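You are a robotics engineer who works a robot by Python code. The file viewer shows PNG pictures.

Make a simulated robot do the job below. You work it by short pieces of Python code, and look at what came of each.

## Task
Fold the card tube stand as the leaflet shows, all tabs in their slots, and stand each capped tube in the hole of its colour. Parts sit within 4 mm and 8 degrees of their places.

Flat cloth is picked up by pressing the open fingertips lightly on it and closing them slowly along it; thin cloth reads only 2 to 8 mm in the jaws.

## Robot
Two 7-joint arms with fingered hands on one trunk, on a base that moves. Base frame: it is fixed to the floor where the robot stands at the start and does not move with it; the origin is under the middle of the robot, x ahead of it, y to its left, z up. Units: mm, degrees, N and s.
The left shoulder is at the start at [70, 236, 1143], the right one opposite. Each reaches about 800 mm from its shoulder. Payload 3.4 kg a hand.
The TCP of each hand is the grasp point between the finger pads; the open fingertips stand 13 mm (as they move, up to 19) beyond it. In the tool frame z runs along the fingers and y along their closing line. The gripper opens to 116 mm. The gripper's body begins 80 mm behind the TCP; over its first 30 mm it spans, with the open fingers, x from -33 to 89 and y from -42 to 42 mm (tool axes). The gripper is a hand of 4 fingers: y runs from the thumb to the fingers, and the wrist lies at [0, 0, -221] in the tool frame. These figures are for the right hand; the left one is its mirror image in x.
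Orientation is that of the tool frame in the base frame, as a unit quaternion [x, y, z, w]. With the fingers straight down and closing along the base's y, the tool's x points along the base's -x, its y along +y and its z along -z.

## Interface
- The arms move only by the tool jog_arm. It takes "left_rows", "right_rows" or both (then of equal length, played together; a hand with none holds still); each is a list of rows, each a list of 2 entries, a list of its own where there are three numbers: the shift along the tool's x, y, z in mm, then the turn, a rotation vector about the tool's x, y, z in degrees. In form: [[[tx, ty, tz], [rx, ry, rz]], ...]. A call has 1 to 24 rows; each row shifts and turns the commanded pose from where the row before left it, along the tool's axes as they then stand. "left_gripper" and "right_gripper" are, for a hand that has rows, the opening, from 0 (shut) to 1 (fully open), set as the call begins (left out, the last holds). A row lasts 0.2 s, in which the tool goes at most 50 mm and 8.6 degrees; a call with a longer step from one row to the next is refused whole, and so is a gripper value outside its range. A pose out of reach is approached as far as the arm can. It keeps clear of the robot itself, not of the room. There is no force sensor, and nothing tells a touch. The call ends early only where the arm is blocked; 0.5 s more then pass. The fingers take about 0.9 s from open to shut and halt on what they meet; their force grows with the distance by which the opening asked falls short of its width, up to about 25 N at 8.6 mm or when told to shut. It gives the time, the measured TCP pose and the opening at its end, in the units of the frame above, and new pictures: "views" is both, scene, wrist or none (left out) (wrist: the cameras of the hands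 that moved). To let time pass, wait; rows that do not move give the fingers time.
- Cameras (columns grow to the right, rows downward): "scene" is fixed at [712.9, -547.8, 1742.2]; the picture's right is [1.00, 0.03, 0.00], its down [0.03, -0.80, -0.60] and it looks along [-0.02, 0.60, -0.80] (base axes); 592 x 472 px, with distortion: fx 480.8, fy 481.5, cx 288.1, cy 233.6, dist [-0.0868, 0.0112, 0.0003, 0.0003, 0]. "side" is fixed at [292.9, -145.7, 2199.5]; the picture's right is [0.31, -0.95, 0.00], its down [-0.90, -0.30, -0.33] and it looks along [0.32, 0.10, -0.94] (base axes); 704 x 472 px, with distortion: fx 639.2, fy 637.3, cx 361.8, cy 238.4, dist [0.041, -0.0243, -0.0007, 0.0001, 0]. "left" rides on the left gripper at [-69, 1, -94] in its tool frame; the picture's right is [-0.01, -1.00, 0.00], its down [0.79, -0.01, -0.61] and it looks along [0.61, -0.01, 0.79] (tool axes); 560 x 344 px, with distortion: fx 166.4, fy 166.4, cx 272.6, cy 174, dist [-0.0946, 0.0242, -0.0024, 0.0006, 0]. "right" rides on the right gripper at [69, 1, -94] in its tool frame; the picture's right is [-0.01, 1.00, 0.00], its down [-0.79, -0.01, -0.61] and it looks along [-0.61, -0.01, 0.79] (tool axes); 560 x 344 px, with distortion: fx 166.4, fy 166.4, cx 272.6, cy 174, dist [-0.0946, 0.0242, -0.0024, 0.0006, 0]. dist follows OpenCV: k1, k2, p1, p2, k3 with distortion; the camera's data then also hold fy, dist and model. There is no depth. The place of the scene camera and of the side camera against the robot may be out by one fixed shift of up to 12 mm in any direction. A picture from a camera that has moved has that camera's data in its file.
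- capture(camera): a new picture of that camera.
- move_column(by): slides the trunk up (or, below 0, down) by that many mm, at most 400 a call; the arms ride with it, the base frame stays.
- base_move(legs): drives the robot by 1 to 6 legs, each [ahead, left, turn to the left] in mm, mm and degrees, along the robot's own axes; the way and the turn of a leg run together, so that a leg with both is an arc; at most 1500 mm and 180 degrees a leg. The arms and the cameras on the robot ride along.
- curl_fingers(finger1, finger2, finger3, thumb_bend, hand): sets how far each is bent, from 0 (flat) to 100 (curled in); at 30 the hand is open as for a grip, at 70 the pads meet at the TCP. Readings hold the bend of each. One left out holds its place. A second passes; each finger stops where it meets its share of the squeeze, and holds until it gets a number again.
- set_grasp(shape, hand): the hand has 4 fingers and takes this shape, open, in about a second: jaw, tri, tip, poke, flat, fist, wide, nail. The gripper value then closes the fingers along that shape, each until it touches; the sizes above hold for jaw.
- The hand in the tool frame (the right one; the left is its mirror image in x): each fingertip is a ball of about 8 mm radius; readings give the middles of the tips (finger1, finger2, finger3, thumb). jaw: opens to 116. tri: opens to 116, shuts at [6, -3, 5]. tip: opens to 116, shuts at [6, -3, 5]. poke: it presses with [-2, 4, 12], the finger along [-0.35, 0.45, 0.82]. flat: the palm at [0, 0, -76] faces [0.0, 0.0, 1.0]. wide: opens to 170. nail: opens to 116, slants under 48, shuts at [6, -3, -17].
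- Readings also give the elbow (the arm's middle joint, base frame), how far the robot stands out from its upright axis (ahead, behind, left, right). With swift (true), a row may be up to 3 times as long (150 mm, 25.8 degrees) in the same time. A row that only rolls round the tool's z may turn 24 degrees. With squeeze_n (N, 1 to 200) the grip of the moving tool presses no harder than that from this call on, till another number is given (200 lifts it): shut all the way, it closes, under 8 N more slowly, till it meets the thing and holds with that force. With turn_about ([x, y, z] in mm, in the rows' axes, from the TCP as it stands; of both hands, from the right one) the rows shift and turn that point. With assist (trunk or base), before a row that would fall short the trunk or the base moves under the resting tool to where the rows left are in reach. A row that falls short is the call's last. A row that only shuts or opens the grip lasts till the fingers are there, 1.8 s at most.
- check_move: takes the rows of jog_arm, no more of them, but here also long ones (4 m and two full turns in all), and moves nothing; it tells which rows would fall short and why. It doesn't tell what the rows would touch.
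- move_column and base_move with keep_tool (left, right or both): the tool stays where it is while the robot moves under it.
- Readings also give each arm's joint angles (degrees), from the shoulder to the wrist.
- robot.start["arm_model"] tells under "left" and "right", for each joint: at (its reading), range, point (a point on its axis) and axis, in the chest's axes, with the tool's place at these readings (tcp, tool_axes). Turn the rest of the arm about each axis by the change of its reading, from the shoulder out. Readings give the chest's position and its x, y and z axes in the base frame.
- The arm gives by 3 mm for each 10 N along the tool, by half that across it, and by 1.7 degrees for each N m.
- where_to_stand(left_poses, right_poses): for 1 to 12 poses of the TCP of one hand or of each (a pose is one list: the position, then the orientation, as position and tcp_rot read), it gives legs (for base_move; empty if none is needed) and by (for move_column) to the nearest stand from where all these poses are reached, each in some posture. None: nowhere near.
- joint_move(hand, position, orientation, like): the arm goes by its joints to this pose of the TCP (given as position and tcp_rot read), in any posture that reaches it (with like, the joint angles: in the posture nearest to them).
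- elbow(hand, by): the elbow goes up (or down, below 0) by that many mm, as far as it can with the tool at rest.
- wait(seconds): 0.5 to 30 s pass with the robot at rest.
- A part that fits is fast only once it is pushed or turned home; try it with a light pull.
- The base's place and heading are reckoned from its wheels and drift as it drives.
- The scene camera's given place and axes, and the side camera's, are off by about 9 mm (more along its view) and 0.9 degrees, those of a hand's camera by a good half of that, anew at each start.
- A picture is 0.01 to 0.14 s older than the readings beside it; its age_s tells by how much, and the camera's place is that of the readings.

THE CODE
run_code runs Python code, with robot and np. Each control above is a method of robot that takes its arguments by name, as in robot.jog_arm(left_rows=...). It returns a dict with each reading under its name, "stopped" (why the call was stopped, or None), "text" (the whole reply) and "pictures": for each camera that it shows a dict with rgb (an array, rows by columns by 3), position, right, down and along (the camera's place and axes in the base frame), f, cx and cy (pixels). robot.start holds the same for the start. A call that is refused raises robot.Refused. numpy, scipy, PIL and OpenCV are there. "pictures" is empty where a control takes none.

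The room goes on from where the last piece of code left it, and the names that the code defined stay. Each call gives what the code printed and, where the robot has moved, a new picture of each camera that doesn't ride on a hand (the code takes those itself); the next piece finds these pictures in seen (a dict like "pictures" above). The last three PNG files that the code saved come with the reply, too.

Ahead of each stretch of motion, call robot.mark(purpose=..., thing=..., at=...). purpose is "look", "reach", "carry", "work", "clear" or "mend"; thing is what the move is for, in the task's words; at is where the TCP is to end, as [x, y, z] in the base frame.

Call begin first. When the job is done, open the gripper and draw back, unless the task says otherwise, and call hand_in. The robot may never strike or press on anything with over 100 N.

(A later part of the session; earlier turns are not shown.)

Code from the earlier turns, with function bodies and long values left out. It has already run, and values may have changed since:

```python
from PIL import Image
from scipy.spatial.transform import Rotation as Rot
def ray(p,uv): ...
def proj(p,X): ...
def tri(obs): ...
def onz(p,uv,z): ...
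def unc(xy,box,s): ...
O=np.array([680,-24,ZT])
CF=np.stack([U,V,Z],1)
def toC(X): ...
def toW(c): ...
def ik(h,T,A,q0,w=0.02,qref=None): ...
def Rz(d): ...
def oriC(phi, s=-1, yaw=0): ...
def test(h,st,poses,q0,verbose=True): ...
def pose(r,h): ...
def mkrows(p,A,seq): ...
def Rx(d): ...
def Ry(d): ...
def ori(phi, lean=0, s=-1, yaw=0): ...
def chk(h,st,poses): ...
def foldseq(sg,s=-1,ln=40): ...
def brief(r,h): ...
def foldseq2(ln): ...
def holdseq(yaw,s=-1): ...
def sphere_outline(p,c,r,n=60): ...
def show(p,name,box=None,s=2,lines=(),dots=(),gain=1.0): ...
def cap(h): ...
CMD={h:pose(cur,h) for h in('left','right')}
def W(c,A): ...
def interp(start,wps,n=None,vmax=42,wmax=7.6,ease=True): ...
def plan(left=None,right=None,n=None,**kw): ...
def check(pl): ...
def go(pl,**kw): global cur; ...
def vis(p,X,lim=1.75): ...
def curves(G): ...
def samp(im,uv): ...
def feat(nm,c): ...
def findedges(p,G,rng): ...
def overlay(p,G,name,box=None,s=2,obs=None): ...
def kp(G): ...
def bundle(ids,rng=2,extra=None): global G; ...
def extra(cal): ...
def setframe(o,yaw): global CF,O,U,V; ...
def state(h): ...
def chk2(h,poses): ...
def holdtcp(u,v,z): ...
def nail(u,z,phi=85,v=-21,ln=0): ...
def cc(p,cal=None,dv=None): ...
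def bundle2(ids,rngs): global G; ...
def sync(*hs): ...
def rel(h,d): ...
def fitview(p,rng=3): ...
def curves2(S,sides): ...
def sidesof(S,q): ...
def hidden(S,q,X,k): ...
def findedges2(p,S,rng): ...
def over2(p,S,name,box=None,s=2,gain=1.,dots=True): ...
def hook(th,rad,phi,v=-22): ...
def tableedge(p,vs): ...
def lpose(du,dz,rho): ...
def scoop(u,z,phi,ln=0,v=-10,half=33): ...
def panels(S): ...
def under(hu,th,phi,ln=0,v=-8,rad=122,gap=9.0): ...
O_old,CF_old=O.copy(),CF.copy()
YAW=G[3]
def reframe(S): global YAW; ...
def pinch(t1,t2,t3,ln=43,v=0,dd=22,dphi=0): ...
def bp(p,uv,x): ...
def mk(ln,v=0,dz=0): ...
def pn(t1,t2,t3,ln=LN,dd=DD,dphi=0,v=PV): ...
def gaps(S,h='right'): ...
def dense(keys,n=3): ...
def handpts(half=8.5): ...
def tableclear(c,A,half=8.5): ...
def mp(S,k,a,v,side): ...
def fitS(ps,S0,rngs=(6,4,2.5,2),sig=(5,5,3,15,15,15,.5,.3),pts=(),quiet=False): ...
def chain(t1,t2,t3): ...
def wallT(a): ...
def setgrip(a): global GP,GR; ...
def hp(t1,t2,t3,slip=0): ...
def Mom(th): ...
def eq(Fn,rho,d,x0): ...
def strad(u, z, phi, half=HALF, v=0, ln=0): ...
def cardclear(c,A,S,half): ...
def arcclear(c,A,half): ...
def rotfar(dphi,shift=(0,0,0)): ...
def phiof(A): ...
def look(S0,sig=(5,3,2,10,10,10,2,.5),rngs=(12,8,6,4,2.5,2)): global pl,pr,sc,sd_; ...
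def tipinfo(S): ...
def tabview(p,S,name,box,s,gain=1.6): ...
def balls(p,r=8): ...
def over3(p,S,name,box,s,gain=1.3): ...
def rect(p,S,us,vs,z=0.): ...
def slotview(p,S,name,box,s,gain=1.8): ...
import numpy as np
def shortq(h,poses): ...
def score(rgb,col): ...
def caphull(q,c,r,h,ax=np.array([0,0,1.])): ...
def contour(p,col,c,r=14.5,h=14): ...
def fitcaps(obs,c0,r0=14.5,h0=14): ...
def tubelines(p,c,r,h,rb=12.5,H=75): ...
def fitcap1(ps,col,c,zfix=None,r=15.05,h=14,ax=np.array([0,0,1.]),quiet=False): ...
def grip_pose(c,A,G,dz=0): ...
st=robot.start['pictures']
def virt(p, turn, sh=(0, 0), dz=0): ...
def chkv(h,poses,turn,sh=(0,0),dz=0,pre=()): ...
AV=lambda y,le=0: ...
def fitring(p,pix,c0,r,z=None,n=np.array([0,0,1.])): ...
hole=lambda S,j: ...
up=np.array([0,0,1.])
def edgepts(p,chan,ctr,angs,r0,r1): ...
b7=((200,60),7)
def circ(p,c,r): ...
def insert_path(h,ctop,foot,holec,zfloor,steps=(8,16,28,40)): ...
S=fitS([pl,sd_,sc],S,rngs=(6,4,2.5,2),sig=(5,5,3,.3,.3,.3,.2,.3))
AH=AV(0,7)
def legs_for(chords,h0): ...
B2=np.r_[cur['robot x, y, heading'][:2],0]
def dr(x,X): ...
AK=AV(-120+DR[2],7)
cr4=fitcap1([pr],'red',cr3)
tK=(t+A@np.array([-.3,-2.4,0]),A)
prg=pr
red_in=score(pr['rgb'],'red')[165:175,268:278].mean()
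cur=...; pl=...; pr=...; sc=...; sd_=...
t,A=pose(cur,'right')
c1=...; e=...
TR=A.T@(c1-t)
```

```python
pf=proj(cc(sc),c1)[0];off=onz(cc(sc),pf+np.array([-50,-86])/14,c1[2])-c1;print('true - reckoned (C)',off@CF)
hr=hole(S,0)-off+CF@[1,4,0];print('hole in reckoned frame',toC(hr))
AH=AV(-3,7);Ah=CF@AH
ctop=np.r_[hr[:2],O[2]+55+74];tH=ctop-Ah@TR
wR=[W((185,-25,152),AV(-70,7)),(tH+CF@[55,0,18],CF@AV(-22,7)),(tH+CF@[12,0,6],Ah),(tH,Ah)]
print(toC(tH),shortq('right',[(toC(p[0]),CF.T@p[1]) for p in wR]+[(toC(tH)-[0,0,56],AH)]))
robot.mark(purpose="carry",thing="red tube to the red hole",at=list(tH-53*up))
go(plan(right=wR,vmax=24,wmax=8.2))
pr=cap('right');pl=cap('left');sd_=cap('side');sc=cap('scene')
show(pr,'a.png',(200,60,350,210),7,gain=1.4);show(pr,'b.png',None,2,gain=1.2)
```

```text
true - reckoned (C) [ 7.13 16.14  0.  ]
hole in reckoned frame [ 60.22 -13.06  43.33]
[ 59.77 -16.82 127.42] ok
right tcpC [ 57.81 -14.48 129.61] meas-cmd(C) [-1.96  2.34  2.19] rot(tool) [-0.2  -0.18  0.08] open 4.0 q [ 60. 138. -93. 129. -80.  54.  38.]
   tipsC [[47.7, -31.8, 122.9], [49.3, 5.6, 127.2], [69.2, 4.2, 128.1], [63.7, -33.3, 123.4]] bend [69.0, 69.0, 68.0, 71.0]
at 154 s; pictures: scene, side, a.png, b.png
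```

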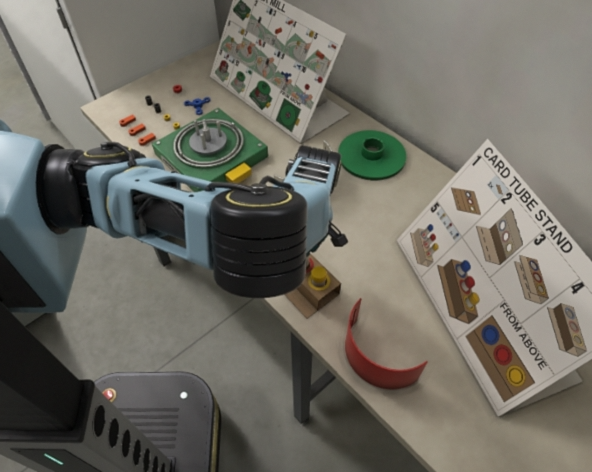

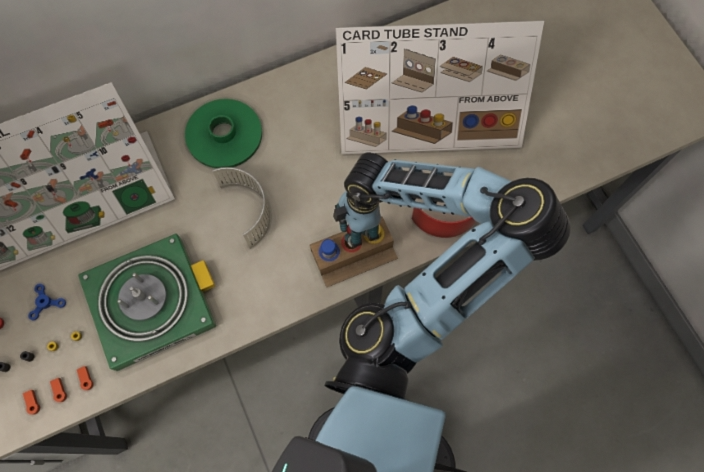

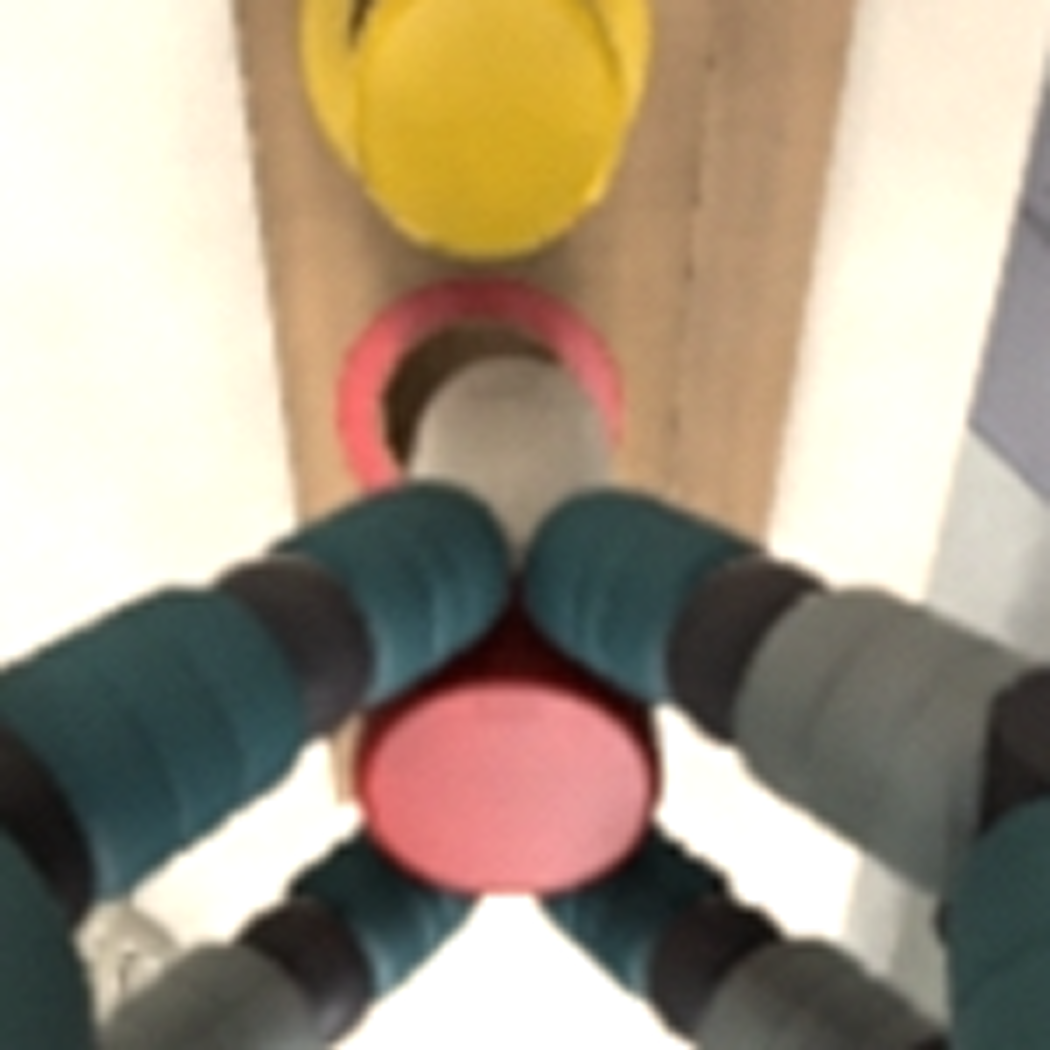

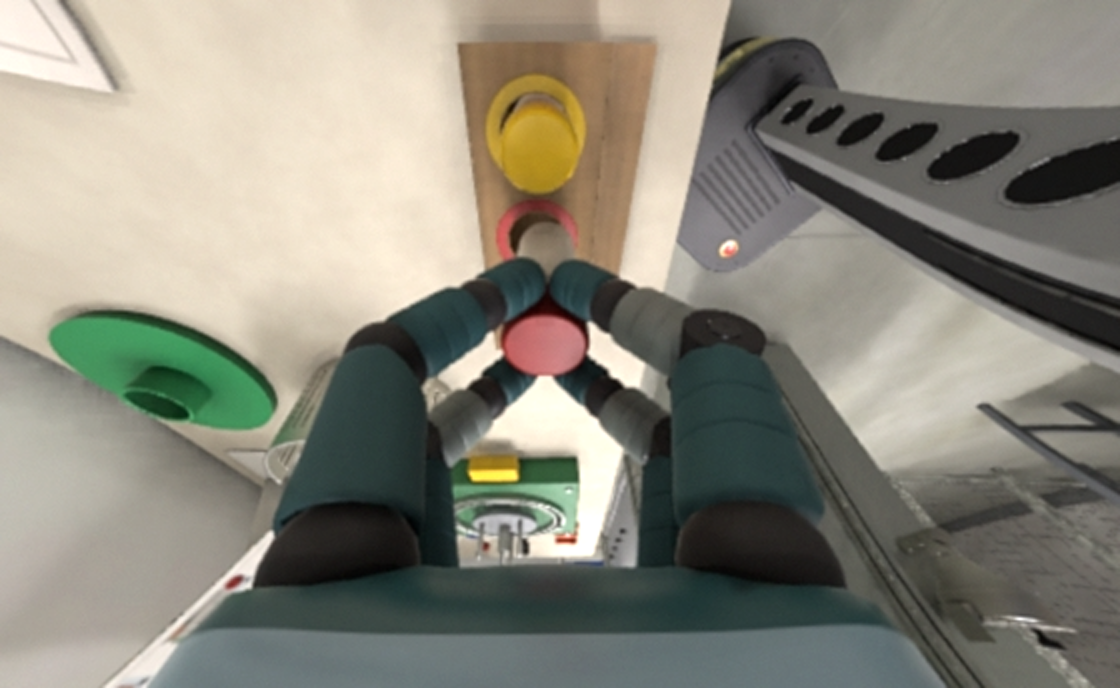

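```python
t,A=pose(cur,'right');ctop=t+A@TR
c1,e=fitring(pr,[unc(xy,*b7) for xy in((357,782),(661,782),(510,897),(510,674),(400,863),(620,861))],ctop,14.9,ctop[2]);print('cap top',toC(c1),e)
P=np.array([unc(xy,*b7) for xy in((418,430),(432,398),(455,372),(480,359),(510,354),(540,358),(567,371),(590,397),(604,430))])
cf,e=fitring(pr,P,c1-[0,0,74],14.15,c1[2]-74);print('foot',toC(cf),'rms %.2f'%np.std(e),e)
Q=edgepts(pr,lambda a:a[...,0]-a[...,1],unc((480,408),*b7),np.arange(-116,92,8),16.5,24)
ch,e=fitring(pr,Q,hr,22.6,O[2]+43.3);print('hole',toC(ch),'rms %.2f'%np.std(e),e[-1])
Sx=S.copy();Sx[3:6]=(89.9,90.3,88);Sx[6]=0;Sx[:2]+=(ch-hole(Sx,0))@CF[:,:2];Sx[2]-=1.3
Sx=fitS([pr],Sx,rngs=(4,2.5,2),sig=(3,3,2,.2,.2,.2,.2,1.5));del pr['dv'];print([toC(hole(Sx,j)).round(1) for j in(1,0,-1)])
show(pr,'a.png',(240,90,305,195),10,[circ(pr,cf,14.15),circ(pr,ch,22.6),circ(pr,ch,16.2),circ(pr,c1,14.9)],gain=1.2)
# same foot measure in the picture taken while it still stood on the table
t0,A0=None,None
Pg=np.array([unc(xy,*b7) for xy in((415,410),(450,372),(505,352),(560,366),(598,405))])
cg,e=fitring(prg,[unc(xy,*b7) for xy in((362,768),(664,768),(512,887),(512,660))],cr4,14.9,cr4[2]);fg,e=fitring(prg,Pg,cg-[0,0,74],14.15,cg[2]-74);print('on table',toC(cg),toC(fg))
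```

```text
cap top [ 56.98 -11.79 131.36] [0.5 0.5 0.6 0.7 0.4 0.5 0.3]
foot [ 55.98 -11.19  57.35] rms 0.24 [-0.3 -0.4  0.   0.2  0.2  0.2  0.1 -0.4 -0.3 -0. ]
hole [60.8  -8.84 43.29] rms 0.26 -0.0
S [ 0.79 -5.06 -3.69 89.98 90.27 88.    0.14  1.9 ] sd [0.81 0.78 0.18 0.19 0.2  0.2  0.17 0.73] rms 0.56 [106]
   right true-reading (C) [-0.   -0.08 -0.04]
   hinges/tip (C) [[90.6, -10.8, 0.9], [90.5, -10.8, 42.9], [30.6, -7.0, 42.5], [29.5, -6.9, 2.5]]
[array([63.9, 43. , 43.9]), array([60.6, -8.9, 43.9]), array([ 57.2, -60.8,  43.9])]
on table [462.85 -72.74  70.94] [464.47 -73.52  -3.06]
at 154 s; pictures: a.png
```

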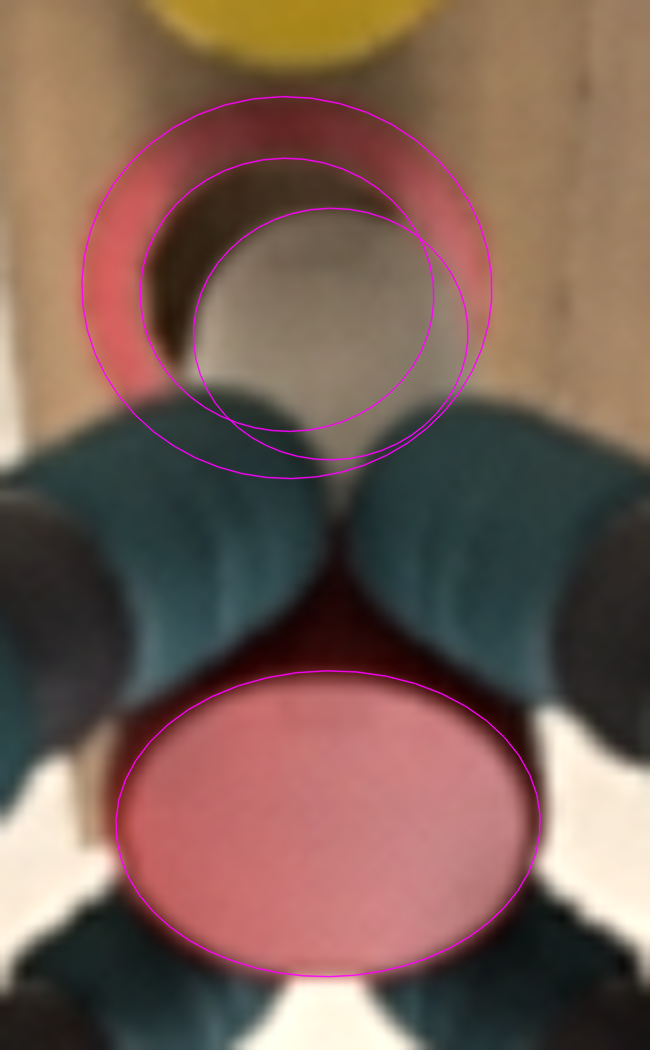

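```python
sync('right')
R_=insert_path('right',c1,cf,ch,O[2]+1.3,steps=(9.5,))
print([toC(p[0]).round(1) for p in R_])
go({'right':R_[:2]})
pr=cap('right')
t,A=pose(cur,'right');ctop=t+A@TR
c1,e=fitring(pr,[unc(xy,*b7) for xy in((357,782),(661,782),(510,897),(510,674),(400,863),(620,861))],ctop,14.9,ctop[2]);print('cap top',toC(c1))
cf,e=fitring(pr,P,c1-[0,0,74],14.15,c1[2]-74);print('foot',toC(cf),'rms %.2f'%np.std(e))
Q=edgepts(pr,lambda a:a[...,0]-a[...,1],proj(cc(pr),ch)[0],np.arange(-100,100,8),17,26)
ch,e=fitring(pr,Q,ch,22.6,O[2]+43.3);print('hole',toC(ch),'rms %.2f'%np.std(e),e[-1])
show(pr,'a.png',(240,90,305,195),10,[circ(pr,cf,14.15),circ(pr,ch,22.6),circ(pr,ch,16.2),circ(pr,c1,14.9)],gain=1.2)
```

```text
tilt 0.9 foot shift (C) [4.8 2.3 0. ] descent 56.0
[array([ 61.6, -11.5, 126.7]), array([ 61.6, -11.5, 120.2]), array([ 61.6, -11.5,  77.6]), array([ 61.6, -11.5,  73.6])]
right tcpC [ 62.4  -12.36 118.71] meas-cmd(C) [ 0.76 -0.82 -1.44] rot(tool) [0.28 0.2  0.03] open 4.0 q [ 59. 136. -94. 129. -83.  52.  40.]
   tipsC [[52.4, -29.7, 112.0], [53.9, 7.7, 115.9], [74.3, 7.2, 117.6], [68.4, -31.3, 112.9]] bend [69.0, 69.0, 68.0, 71.0]
cap top [ 63.5   -9.19 120.46]
foot [63.8  -9.97 46.45] rms 0.19
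hole [62.02 -9.48 43.26] rms 0.28 -0.1
at 155 s; pictures: scene, side, a.png
```

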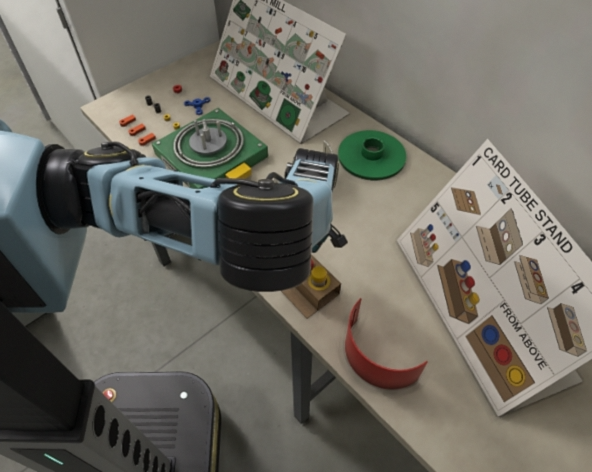

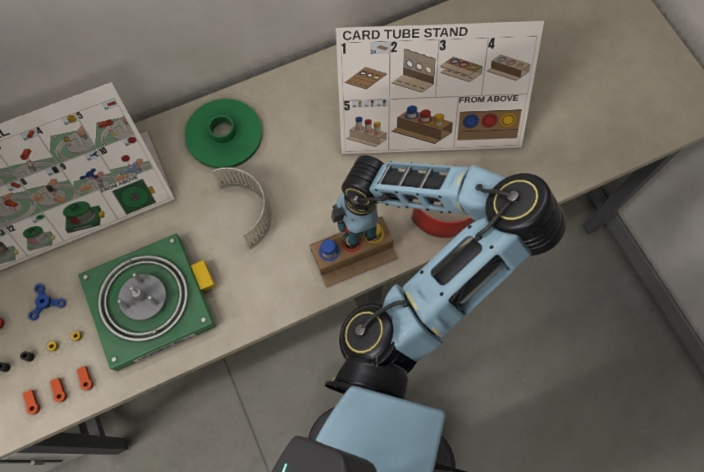

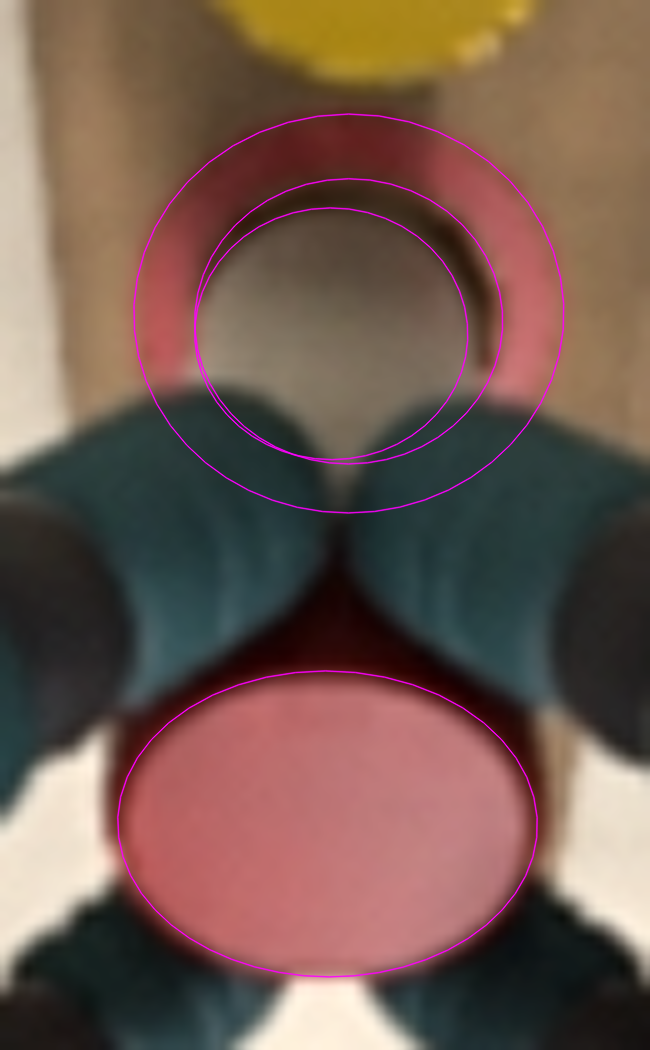

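```python
R_=[rel('right',(-1.5,.4,-d)) for d in(1,5,12,22,32,41,45.2)]
robot.mark(purpose="carry",thing="red tube into the red hole",at=list(R_[-1][0]))
go({'right':R_})
pr=cap('right');pl=cap('left');sd_=cap('side');sc=cap('scene')
show(pr,'a.png',(170,20,380,230),5,gain=1.2)
show(pl,'b.png',(265,255,335,310),12,gain=1.5)
```

```text
right tcpC [ 59.73 -13.63  74.01] meas-cmd(C) [-0.42 -2.49 -0.94] rot(tool) [0.28 0.2  0.03] open 4.0 q [  60.  130. -102.  126.  -90.   44.   43.]
   tipsC [[49.8, -31.0, 67.3], [51.2, 6.4, 71.2], [71.6, 5.9, 72.9], [65.7, -32.5, 68.2]] bend [70.0, 69.0, 69.0, 71.0]
at 157 s; pictures: scene, side, a.png, b.png
```

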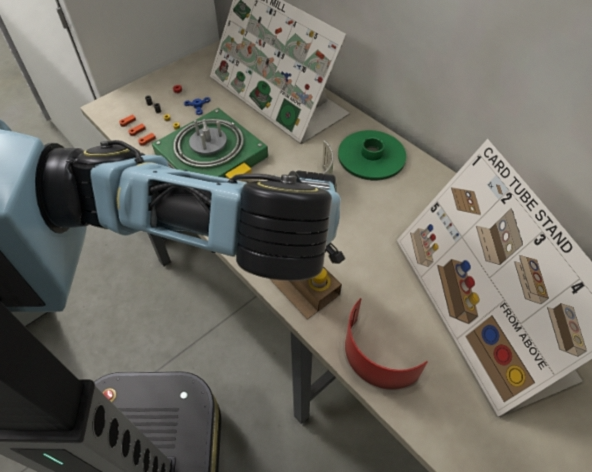

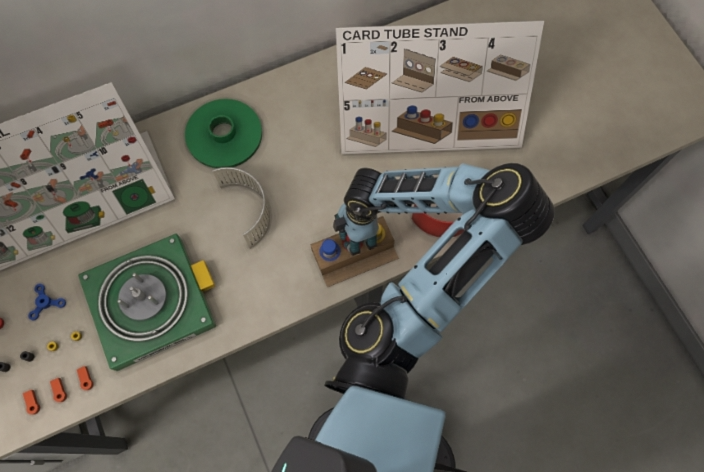

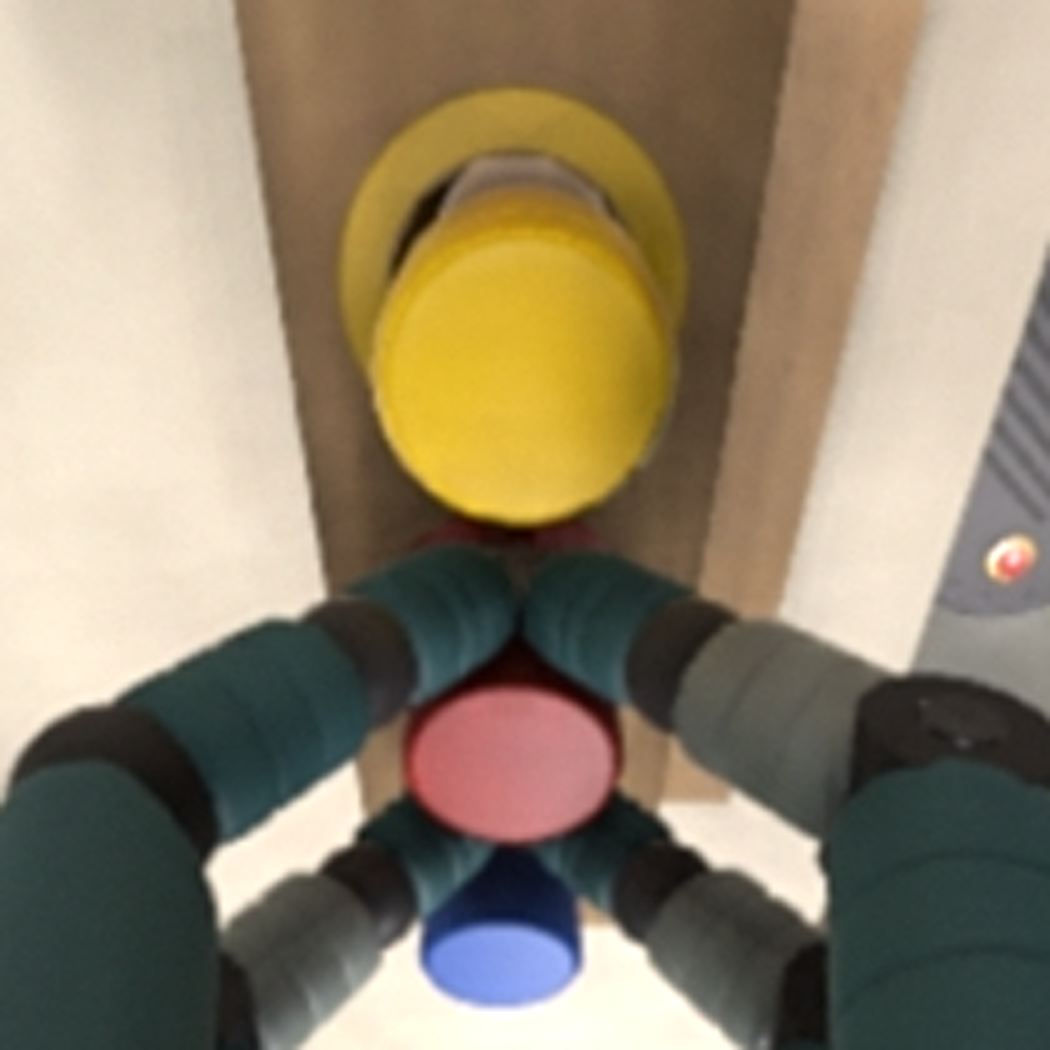

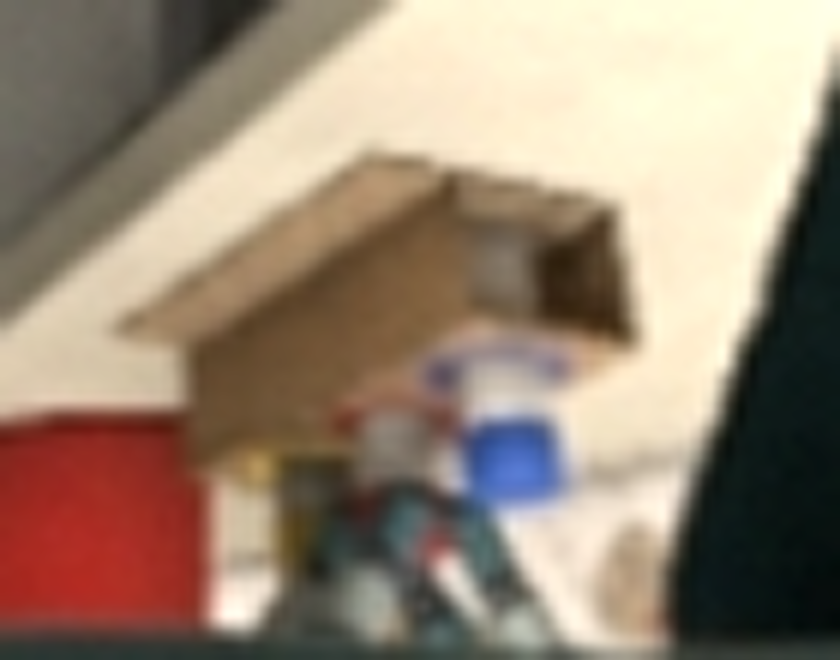

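```python
t,A=CMD['right']
wE=[(t+45*up,A),(t+80*up+CF@[4,-35,0],A),(toW((75,-150,180)),CF@AV(-3,12))]
print(shortq('right',[(toC(p[0]),CF.T@p[1]) for p in wE]))
robot.mark(purpose="clear",thing="red tube",at=list(wE[-1][0]))
go({'right':[CMD['right']]*3+interp(CMD['right'],wE,vmax=32)},right_gripper=0.45)
pr=cap('right');pl=cap('left');sd_=cap('side');sc=cap('scene')
show(pr,'a.png',(190,60,370,260),5,gain=1.2)
Image.fromarray(np.hstack([show(sd_,None,(295,200,415,300),7,gain=1.3),show(pl,None,(265,250,335,320),10,gain=1.5)])).save('b.png')
```

```text
ok
right tcpC [  73.73 -151.92  178.81] meas-cmd(C) [-1.27 -1.92 -1.19] rot(tool) [0.16 0.04 0.1 ] open 52.3 q [ 60. 147. -95. 106. -57.  63.  -1.]
   tipsC [[39.0, -167.8, 169.9], [40.8, -130.3, 177.6], [108.7, -133.7, 178.7], [107.2, -171.5, 170.8]] bend [52.0, 52.0, 52.0, 52.0]
at 160 s; pictures: scene, side, a.png, b.png
```

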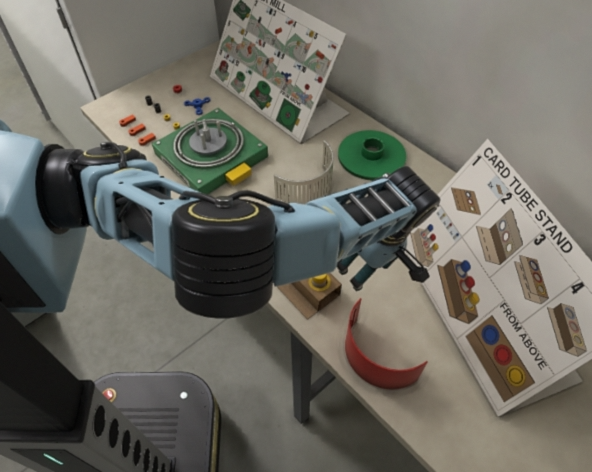

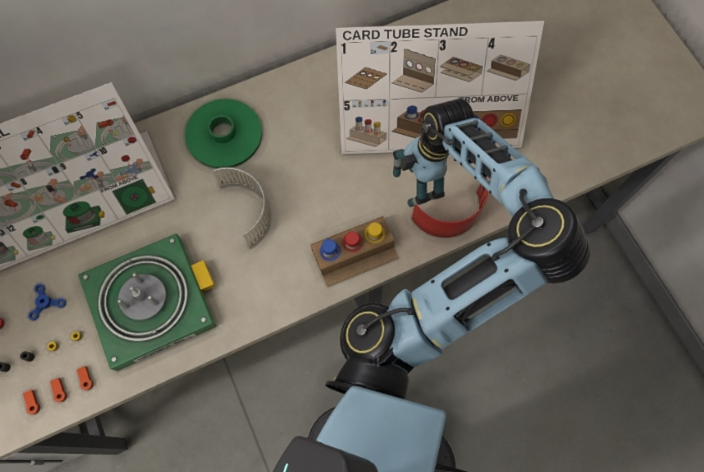

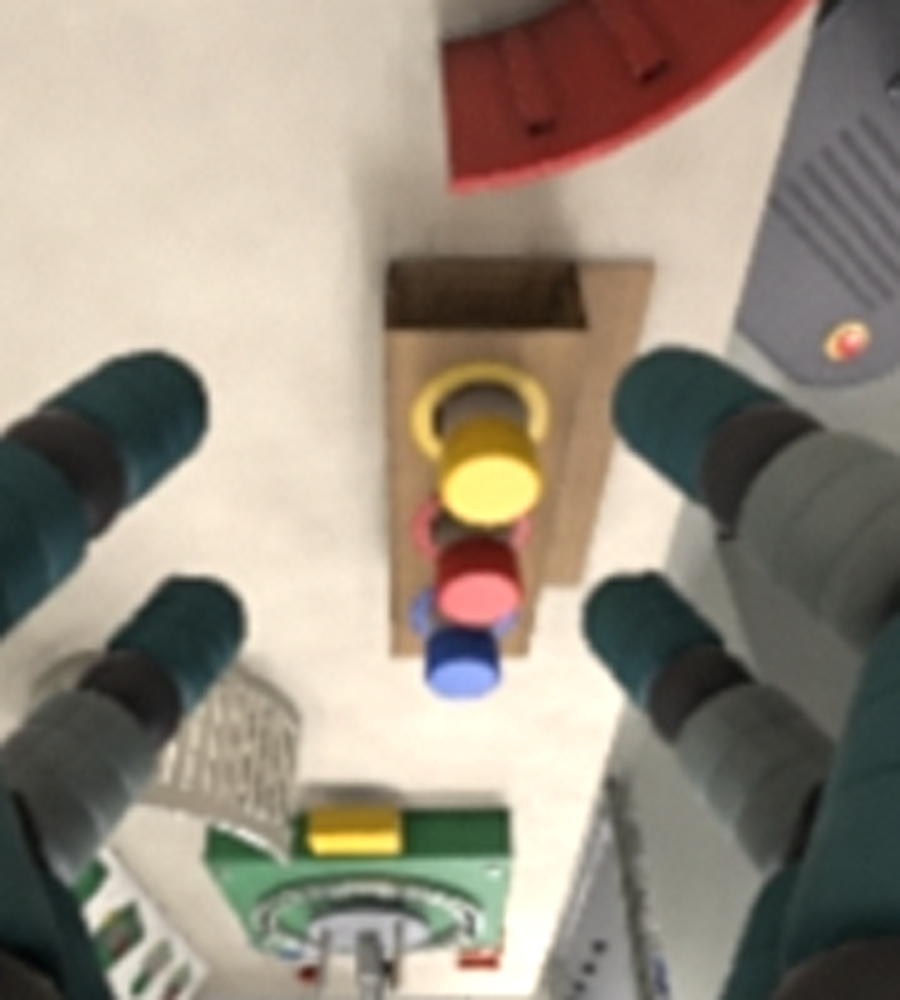

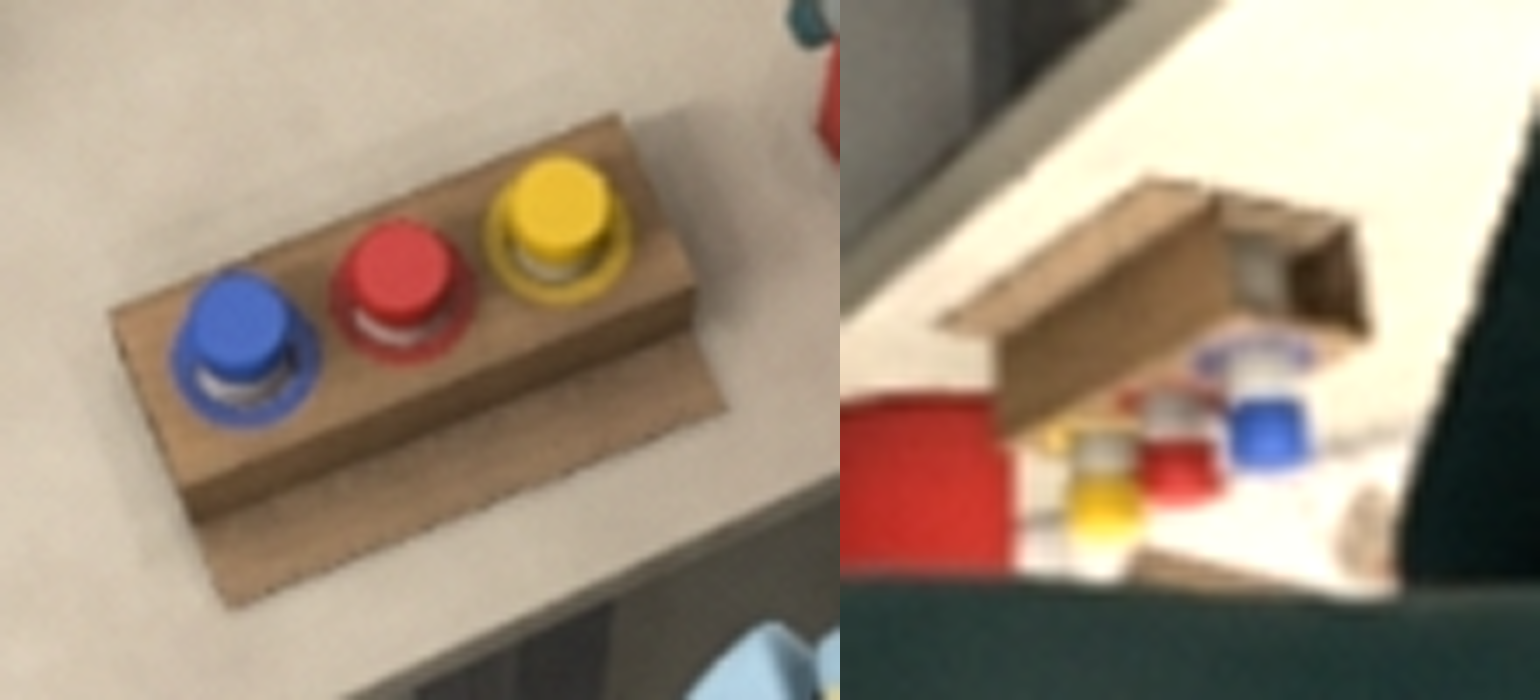

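```python
Sn=fitS([pr],Sx,rngs=(4,2.5,2),sig=(4,4,3,5,5,5,.3,1.))
So=fitS([sd_],S,rngs=(4,2.5,2),sig=(4,4,3,.3,.3,.3,.1,.2))
def frame(S):
    o,d,n,v,L=panels(S)[0];return o+1.25*n,np.stack([d,v,n],1)
def inframe(p,S):
    o,R=frame(S);q=dict(cc(p));q['position']=R.T@(q['position']-o)
    for k in('right','down','along'): q[k]=R.T@q[k]
    return q
qa,qb=inframe(pr,Sn),inframe(sd_,So)
bA=((190,60),5);bB=((295,200),7)
for nm,j,a,b in(('blue',1,(463,676),(240,317)),('red',0,(479,597),(401,265)),('yellow',-1,(490,488),(561,199))):
    X,e=tri([(qa,unc(a,*bA)),(qb,unc(b,*bB))]);print(nm,'cap top rel. to hole axis',(X-[60,52*j,0]).round(1),np.round(e,1))
print('stand vs first place of the card',((toW([So[0],So[1],0])-O_old)@CF).round(1),np.degrees(Rot.from_matrix(CF_old.T@CF@Rz(So[2])).as_rotvec()).round(1))
a=st['side']['rgb'];b=sd_['rgb']
Image.fromarray(np.vstack([a,b])).resize((1056,1416)).save('a.png')
over2(pr,Sn,'b.png',(250,95,335,205),10,gain=1.2,dots=False)
```

```text
S [ 3.2  -7.57 -4.23 89.91 89.3  81.98  0.1   2.04] sd [1.05 0.92 0.22 0.65 0.85 1.41 0.26 0.82] rms 0.49 [122]
   right true-reading (C) [-0.07  0.08 -0.07]
   hinges/tip (C) [[93.0, -14.2, 0.9], [92.9, -14.2, 42.9], [33.1, -9.8, 43.7], [27.1, -9.3, 4.1]]
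S [ 6.19 -0.19 -2.43 90.15 91.14 88.18  0.24  1.69] sd [0.21 0.23 0.18 0.23 0.29 0.3  0.1  0.2 ] rms 0.57 [205]
   hinges/tip (C) [[96.1, -4.0, 0.8], [95.8, -4.0, 42.8], [35.9, -1.4, 41.2], [35.7, -1.4, 1.2]]
blue cap top rel. to hole axis [ 2.1 -0.7 73.5] [0.4 0.4]
red cap top rel. to hole axis [-1.   0.7 74.2] [0.1 0.1]
yellow cap top rel. to hole axis [-0.5  0.1 75. ] [0.3 0.3]
stand vs first place of the card [1.6 3.3 0. ] [ 0.   0.  -2.5]
at 160 s; pictures: a.png, b.png
```

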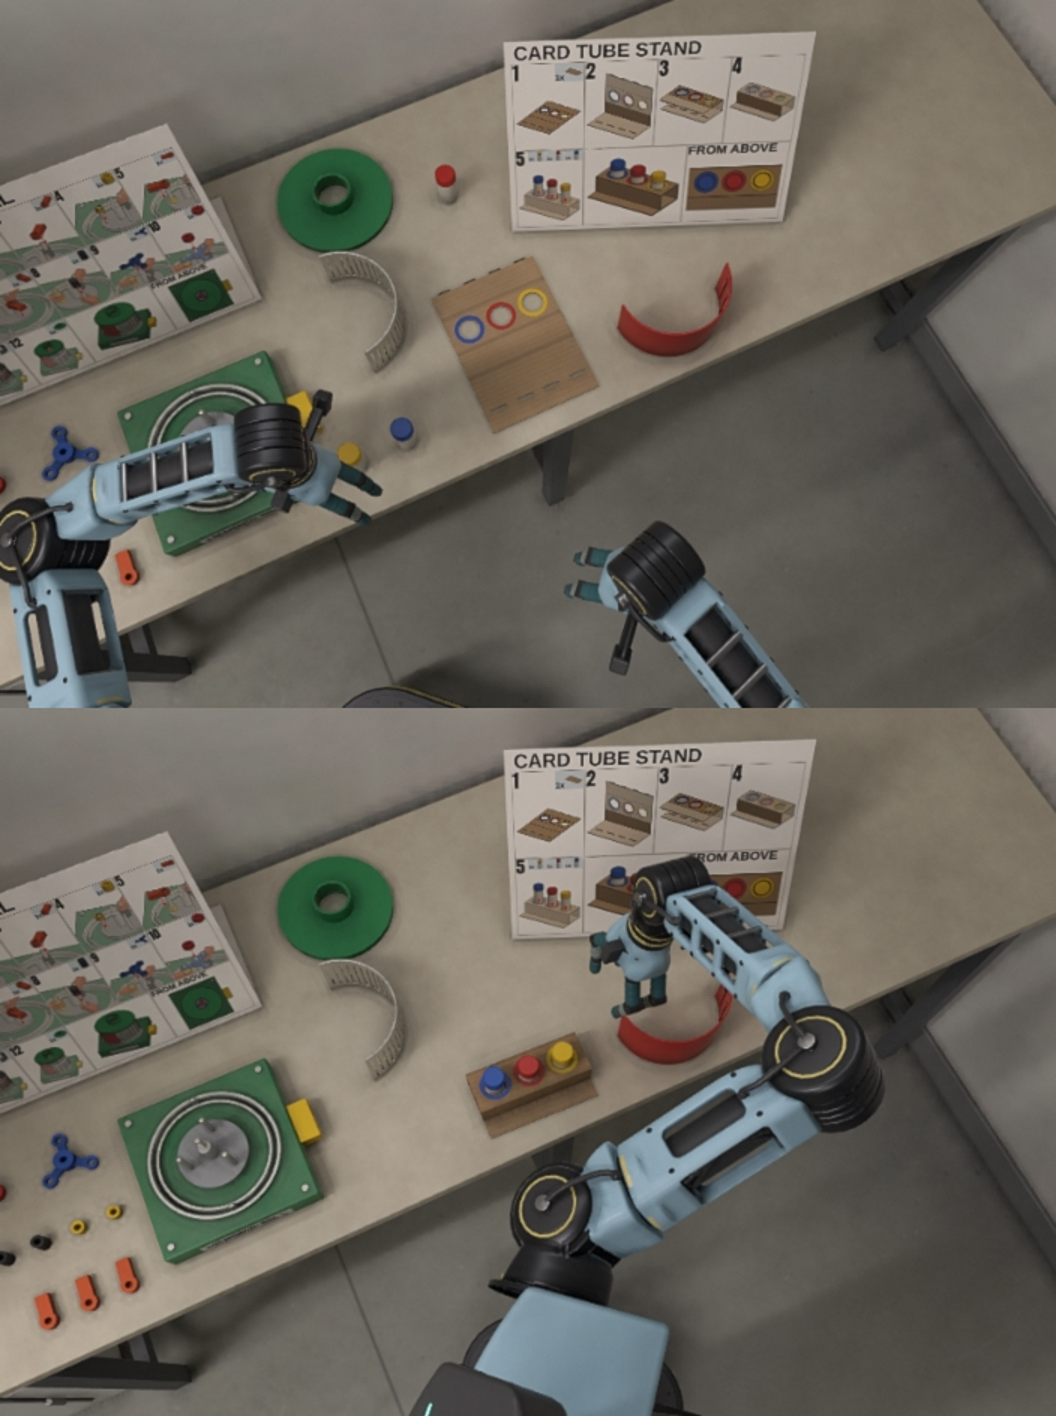

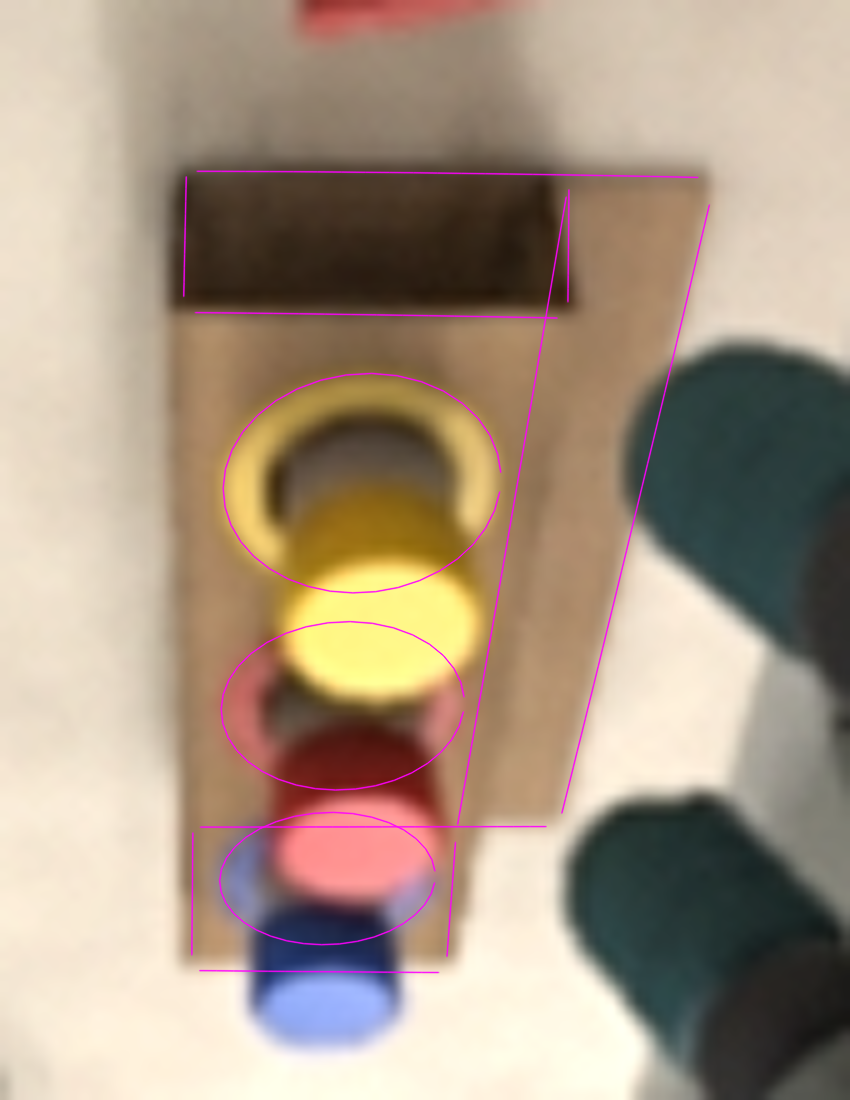

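Request:
hand_in()

```text
Handed in.
```

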